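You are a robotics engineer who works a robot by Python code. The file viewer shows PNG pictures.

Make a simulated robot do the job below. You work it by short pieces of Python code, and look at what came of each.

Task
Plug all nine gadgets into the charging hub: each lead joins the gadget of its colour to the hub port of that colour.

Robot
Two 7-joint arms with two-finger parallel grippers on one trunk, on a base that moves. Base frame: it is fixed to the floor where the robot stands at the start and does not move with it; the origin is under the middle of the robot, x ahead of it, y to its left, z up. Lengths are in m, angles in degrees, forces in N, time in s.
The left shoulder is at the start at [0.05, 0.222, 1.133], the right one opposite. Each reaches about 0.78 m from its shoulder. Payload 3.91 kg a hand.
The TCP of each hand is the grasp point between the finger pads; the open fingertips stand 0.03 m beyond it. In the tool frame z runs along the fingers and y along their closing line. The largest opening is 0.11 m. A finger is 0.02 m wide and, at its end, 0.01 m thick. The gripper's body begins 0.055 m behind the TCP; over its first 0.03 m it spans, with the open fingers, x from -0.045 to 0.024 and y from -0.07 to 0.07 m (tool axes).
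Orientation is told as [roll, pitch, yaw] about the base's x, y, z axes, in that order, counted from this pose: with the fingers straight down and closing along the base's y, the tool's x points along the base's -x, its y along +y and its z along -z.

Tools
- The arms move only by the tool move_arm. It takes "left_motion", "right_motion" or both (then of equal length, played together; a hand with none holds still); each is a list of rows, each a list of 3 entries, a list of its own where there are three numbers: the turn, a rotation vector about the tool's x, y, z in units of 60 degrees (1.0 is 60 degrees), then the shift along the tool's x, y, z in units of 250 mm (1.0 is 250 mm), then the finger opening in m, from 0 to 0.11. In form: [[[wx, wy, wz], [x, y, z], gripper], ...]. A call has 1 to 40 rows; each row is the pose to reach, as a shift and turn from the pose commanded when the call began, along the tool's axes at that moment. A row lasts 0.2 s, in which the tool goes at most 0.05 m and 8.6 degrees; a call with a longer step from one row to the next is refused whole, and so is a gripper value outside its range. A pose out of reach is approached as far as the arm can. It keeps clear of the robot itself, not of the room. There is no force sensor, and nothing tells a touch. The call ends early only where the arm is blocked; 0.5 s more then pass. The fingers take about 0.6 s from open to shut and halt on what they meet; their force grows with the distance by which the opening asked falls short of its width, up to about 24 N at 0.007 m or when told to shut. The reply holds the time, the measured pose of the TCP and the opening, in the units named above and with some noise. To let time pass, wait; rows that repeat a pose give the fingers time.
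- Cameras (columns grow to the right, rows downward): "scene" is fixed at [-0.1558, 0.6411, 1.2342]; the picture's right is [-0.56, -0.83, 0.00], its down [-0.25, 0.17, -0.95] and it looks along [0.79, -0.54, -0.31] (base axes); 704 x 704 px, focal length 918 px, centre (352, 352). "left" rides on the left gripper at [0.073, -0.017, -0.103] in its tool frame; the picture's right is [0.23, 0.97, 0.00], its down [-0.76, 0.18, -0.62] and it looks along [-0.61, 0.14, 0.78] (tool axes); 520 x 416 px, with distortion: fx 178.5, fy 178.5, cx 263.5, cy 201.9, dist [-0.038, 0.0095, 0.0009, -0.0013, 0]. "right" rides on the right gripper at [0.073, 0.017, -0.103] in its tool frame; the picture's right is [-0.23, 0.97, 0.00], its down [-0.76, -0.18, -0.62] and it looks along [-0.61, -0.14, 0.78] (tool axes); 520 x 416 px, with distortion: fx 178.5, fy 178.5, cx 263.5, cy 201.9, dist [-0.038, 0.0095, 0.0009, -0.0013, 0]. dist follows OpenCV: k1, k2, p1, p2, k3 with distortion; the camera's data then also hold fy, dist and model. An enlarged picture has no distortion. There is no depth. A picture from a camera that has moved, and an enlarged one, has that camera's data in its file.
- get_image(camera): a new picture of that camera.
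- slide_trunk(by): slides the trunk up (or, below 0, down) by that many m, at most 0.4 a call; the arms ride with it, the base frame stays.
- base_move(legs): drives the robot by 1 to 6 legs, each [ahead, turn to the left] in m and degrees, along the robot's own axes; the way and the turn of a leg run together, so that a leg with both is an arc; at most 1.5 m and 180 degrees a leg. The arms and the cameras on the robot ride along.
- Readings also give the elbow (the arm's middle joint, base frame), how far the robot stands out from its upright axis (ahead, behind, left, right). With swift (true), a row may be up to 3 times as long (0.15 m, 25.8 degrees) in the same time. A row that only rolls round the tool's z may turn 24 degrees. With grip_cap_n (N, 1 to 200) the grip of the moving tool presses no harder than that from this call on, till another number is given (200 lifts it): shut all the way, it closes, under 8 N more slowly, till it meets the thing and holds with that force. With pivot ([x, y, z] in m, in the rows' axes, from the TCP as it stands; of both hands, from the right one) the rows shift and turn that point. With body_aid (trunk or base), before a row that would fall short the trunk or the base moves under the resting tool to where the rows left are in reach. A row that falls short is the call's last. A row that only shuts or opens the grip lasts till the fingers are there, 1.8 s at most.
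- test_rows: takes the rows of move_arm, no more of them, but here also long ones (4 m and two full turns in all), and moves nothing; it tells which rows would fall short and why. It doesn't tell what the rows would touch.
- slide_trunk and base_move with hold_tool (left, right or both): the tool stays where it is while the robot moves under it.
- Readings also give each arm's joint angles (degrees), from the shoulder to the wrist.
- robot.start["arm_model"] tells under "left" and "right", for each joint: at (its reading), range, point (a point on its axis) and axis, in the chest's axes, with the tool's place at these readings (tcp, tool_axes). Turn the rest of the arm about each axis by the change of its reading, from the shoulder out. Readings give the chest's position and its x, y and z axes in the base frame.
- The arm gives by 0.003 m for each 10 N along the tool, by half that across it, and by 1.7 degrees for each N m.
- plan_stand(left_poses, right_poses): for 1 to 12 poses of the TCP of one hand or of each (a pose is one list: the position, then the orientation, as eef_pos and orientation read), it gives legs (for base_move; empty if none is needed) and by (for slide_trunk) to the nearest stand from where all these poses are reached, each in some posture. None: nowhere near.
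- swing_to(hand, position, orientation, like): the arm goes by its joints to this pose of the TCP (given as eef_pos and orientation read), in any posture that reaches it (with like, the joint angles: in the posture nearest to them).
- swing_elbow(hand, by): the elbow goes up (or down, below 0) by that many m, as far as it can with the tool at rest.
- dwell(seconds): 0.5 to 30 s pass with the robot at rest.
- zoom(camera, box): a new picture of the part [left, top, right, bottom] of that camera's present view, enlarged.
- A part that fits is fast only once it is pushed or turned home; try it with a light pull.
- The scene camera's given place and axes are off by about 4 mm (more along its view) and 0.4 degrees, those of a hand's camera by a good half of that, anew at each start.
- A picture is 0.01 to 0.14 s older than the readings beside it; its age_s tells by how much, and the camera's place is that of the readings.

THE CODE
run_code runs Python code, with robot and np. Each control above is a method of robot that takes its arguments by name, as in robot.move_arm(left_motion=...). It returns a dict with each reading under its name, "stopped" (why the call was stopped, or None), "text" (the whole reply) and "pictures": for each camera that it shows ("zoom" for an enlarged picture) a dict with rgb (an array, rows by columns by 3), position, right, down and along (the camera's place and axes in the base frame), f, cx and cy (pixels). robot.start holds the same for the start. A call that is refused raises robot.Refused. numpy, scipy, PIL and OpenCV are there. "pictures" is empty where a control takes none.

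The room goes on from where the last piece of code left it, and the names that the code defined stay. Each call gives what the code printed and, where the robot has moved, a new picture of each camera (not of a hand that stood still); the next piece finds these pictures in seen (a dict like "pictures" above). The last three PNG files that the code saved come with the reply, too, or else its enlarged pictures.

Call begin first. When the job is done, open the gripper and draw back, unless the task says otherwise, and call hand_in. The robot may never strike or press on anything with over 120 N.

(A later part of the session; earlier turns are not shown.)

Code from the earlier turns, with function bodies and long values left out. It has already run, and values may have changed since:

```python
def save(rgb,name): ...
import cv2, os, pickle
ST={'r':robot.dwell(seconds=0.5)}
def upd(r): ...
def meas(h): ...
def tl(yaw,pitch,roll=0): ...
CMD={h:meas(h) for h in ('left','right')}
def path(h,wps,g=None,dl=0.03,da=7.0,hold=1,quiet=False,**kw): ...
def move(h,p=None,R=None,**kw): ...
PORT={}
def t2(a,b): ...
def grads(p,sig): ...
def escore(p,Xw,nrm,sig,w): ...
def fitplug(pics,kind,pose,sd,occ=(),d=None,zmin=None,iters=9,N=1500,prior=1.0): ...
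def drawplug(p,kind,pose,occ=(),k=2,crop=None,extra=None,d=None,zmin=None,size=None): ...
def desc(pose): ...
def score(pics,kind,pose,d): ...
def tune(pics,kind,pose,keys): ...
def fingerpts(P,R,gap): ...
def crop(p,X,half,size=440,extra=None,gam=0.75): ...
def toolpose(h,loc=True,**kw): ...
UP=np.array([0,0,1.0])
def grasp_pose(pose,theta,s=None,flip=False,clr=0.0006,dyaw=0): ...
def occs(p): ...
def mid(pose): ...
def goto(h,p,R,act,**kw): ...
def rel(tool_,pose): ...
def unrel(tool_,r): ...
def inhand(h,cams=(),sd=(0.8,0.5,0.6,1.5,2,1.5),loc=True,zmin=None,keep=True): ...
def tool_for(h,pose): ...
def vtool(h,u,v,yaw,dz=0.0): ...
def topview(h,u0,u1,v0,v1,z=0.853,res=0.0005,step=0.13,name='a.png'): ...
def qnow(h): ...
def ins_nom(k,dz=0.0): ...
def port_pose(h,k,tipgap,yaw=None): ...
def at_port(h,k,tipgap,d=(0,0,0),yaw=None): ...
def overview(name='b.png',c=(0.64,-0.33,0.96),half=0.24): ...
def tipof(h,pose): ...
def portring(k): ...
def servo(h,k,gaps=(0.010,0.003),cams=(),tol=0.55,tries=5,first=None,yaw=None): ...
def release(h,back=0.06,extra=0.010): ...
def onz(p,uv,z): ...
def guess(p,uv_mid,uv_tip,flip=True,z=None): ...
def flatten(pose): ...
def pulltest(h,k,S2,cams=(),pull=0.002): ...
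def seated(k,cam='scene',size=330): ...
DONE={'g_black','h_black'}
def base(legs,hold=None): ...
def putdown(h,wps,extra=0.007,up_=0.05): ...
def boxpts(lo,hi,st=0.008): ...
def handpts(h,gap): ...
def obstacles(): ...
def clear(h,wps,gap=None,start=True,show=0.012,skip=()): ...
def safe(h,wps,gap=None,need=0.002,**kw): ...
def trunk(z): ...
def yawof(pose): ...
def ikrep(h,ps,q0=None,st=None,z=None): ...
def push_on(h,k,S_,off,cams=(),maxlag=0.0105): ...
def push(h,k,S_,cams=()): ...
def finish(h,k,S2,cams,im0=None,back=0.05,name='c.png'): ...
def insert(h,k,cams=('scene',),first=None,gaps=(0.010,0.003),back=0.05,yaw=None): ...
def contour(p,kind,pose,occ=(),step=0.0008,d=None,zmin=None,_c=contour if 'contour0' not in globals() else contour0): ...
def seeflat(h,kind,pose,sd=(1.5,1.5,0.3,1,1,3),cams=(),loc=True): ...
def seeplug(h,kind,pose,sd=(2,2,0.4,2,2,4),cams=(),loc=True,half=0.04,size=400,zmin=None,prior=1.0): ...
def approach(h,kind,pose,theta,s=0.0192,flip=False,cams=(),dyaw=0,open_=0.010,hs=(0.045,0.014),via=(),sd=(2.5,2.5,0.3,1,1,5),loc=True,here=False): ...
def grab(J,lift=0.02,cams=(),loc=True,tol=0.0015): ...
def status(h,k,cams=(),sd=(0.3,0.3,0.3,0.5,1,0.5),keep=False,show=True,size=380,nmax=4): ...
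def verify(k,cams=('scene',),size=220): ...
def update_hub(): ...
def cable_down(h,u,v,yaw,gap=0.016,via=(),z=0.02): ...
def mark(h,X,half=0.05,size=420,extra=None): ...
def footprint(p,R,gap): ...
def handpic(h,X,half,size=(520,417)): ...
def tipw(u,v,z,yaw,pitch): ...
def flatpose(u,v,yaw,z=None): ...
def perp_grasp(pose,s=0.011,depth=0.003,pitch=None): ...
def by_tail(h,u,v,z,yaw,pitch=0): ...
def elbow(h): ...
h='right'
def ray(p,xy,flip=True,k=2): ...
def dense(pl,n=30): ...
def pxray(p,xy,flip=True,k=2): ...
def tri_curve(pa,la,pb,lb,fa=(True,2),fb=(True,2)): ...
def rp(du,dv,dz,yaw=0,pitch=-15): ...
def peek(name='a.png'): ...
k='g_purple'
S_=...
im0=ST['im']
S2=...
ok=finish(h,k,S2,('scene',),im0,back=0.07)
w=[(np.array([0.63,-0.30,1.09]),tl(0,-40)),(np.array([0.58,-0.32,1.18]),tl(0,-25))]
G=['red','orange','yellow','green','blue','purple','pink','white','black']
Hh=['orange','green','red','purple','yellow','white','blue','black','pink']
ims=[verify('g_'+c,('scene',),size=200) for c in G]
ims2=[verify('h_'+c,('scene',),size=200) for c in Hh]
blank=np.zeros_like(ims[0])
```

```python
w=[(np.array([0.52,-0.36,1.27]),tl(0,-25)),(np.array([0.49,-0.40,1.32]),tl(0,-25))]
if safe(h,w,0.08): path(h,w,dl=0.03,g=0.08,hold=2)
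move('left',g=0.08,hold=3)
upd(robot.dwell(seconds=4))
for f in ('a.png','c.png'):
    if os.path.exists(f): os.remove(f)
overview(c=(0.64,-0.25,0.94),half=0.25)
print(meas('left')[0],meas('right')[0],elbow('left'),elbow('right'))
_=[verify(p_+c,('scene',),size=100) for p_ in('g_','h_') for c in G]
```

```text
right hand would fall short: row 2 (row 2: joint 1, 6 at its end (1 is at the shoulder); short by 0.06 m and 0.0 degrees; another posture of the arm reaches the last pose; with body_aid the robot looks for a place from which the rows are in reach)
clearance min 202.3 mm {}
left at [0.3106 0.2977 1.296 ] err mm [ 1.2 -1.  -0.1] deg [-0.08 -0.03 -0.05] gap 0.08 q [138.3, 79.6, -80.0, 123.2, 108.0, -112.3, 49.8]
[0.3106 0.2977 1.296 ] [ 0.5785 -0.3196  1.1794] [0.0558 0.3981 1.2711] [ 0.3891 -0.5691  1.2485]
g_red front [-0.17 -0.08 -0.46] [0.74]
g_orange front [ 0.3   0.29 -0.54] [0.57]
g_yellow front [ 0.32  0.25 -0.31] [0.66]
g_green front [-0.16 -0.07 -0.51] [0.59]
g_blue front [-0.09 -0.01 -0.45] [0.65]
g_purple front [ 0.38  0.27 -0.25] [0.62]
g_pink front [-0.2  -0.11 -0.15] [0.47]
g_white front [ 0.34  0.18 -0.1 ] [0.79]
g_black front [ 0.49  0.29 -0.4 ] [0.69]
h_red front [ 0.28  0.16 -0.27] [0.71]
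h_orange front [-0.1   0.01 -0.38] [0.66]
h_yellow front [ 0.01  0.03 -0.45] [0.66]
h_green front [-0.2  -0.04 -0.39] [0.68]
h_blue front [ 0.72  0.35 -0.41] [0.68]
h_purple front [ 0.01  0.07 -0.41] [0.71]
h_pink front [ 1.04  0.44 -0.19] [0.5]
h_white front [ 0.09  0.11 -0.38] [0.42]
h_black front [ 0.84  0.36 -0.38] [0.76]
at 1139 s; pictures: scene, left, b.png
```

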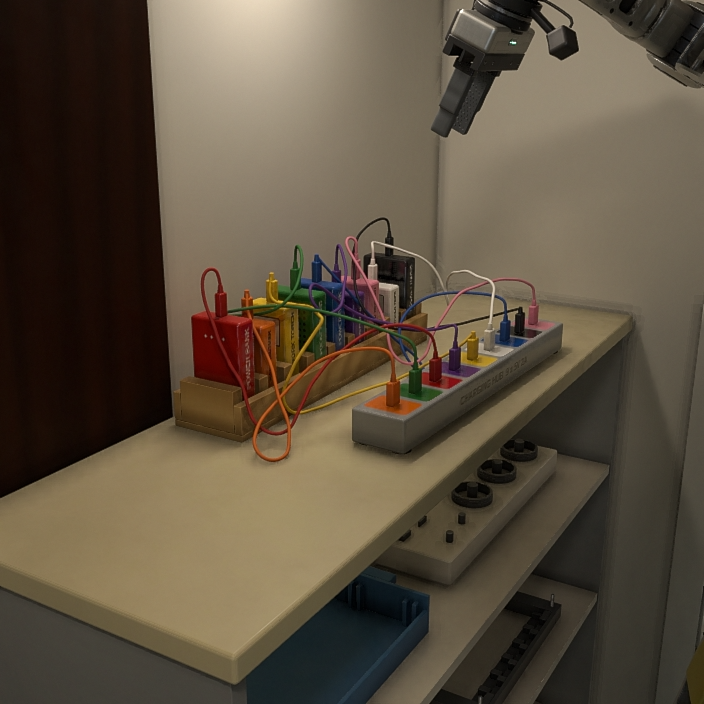

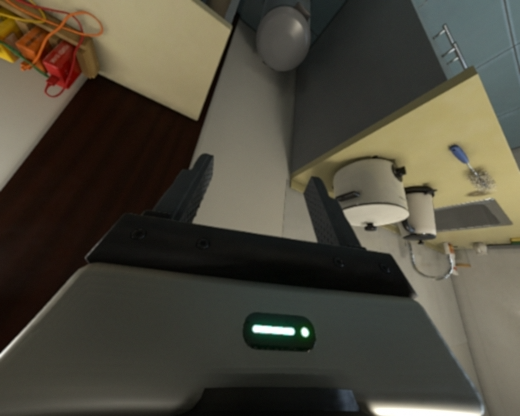

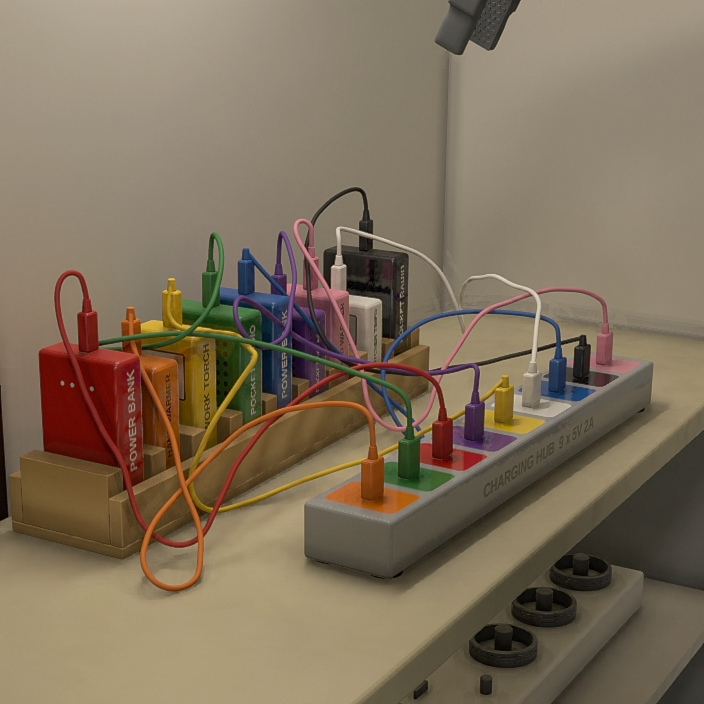

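```python
for tgt in ([(np.array([0.54,-0.42,1.30]),tl(-5,-35))],[(np.array([0.56,-0.36,1.27]),tl(0,-32))]):
    if safe(h,tgt,0.08):
        path(h,tgt,dl=0.03,g=0.08,hold=3);break
print(ST['r']['right_finger_gap'],ST['r']['left_finger_gap'],meas(h)[0]);overview(c=(0.64,-0.25,0.94),half=0.25)
```

```text
right hand would fall short: row 1 (row 1: joint 1, 6 at its end (1 is at the shoulder); short by 0.025 m and 2.0 degrees; another posture of the arm reaches the last pose; with body_aid the robot looks for a place from which the rows are in reach)
clearance min 200.8 mm {}
clearance min 201.6 mm {}
right at [ 0.5612 -0.3607  1.2715] err mm [ 1.2 -0.7  1.5] deg [-0.08 -0.    0.05] gap 0.08 q [137.8, 82.6, -88.5, 124.0, 95.0, -110.6, 56.4]
0.08 0.08 [ 0.5612 -0.3607  1.2715]
at 1141 s; pictures: scene, right, b.png
```

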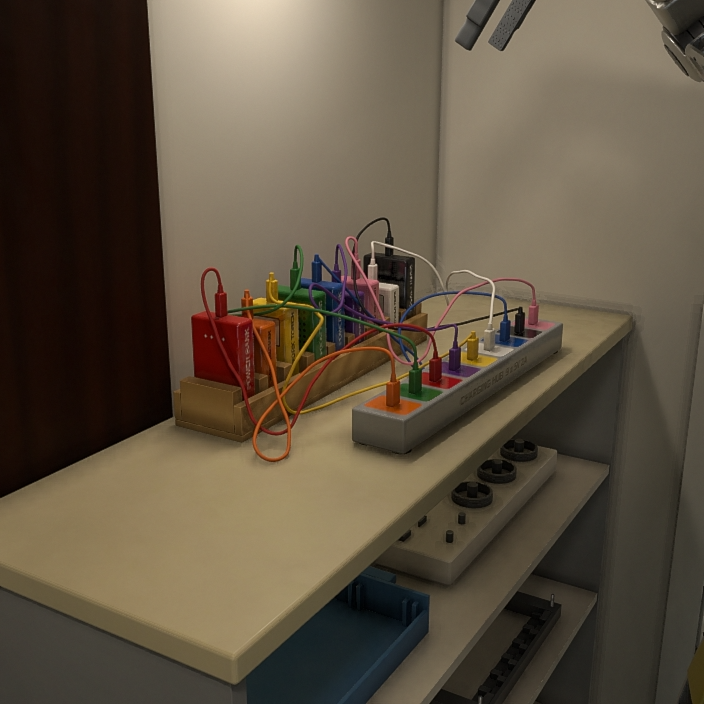

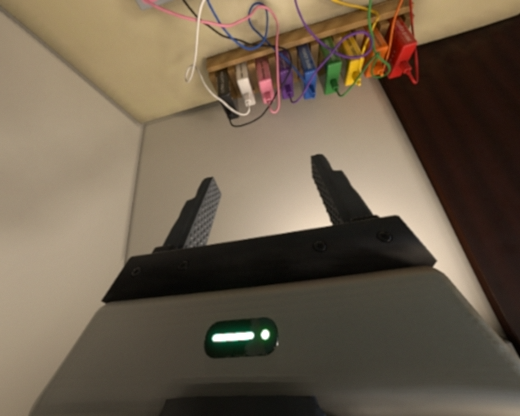

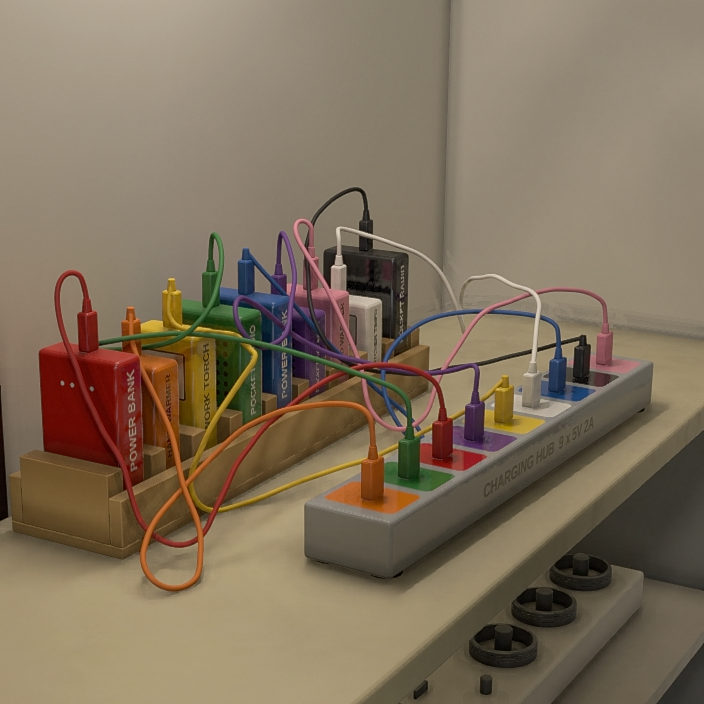

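Request:
hand_in()

```text
Handed in.
```

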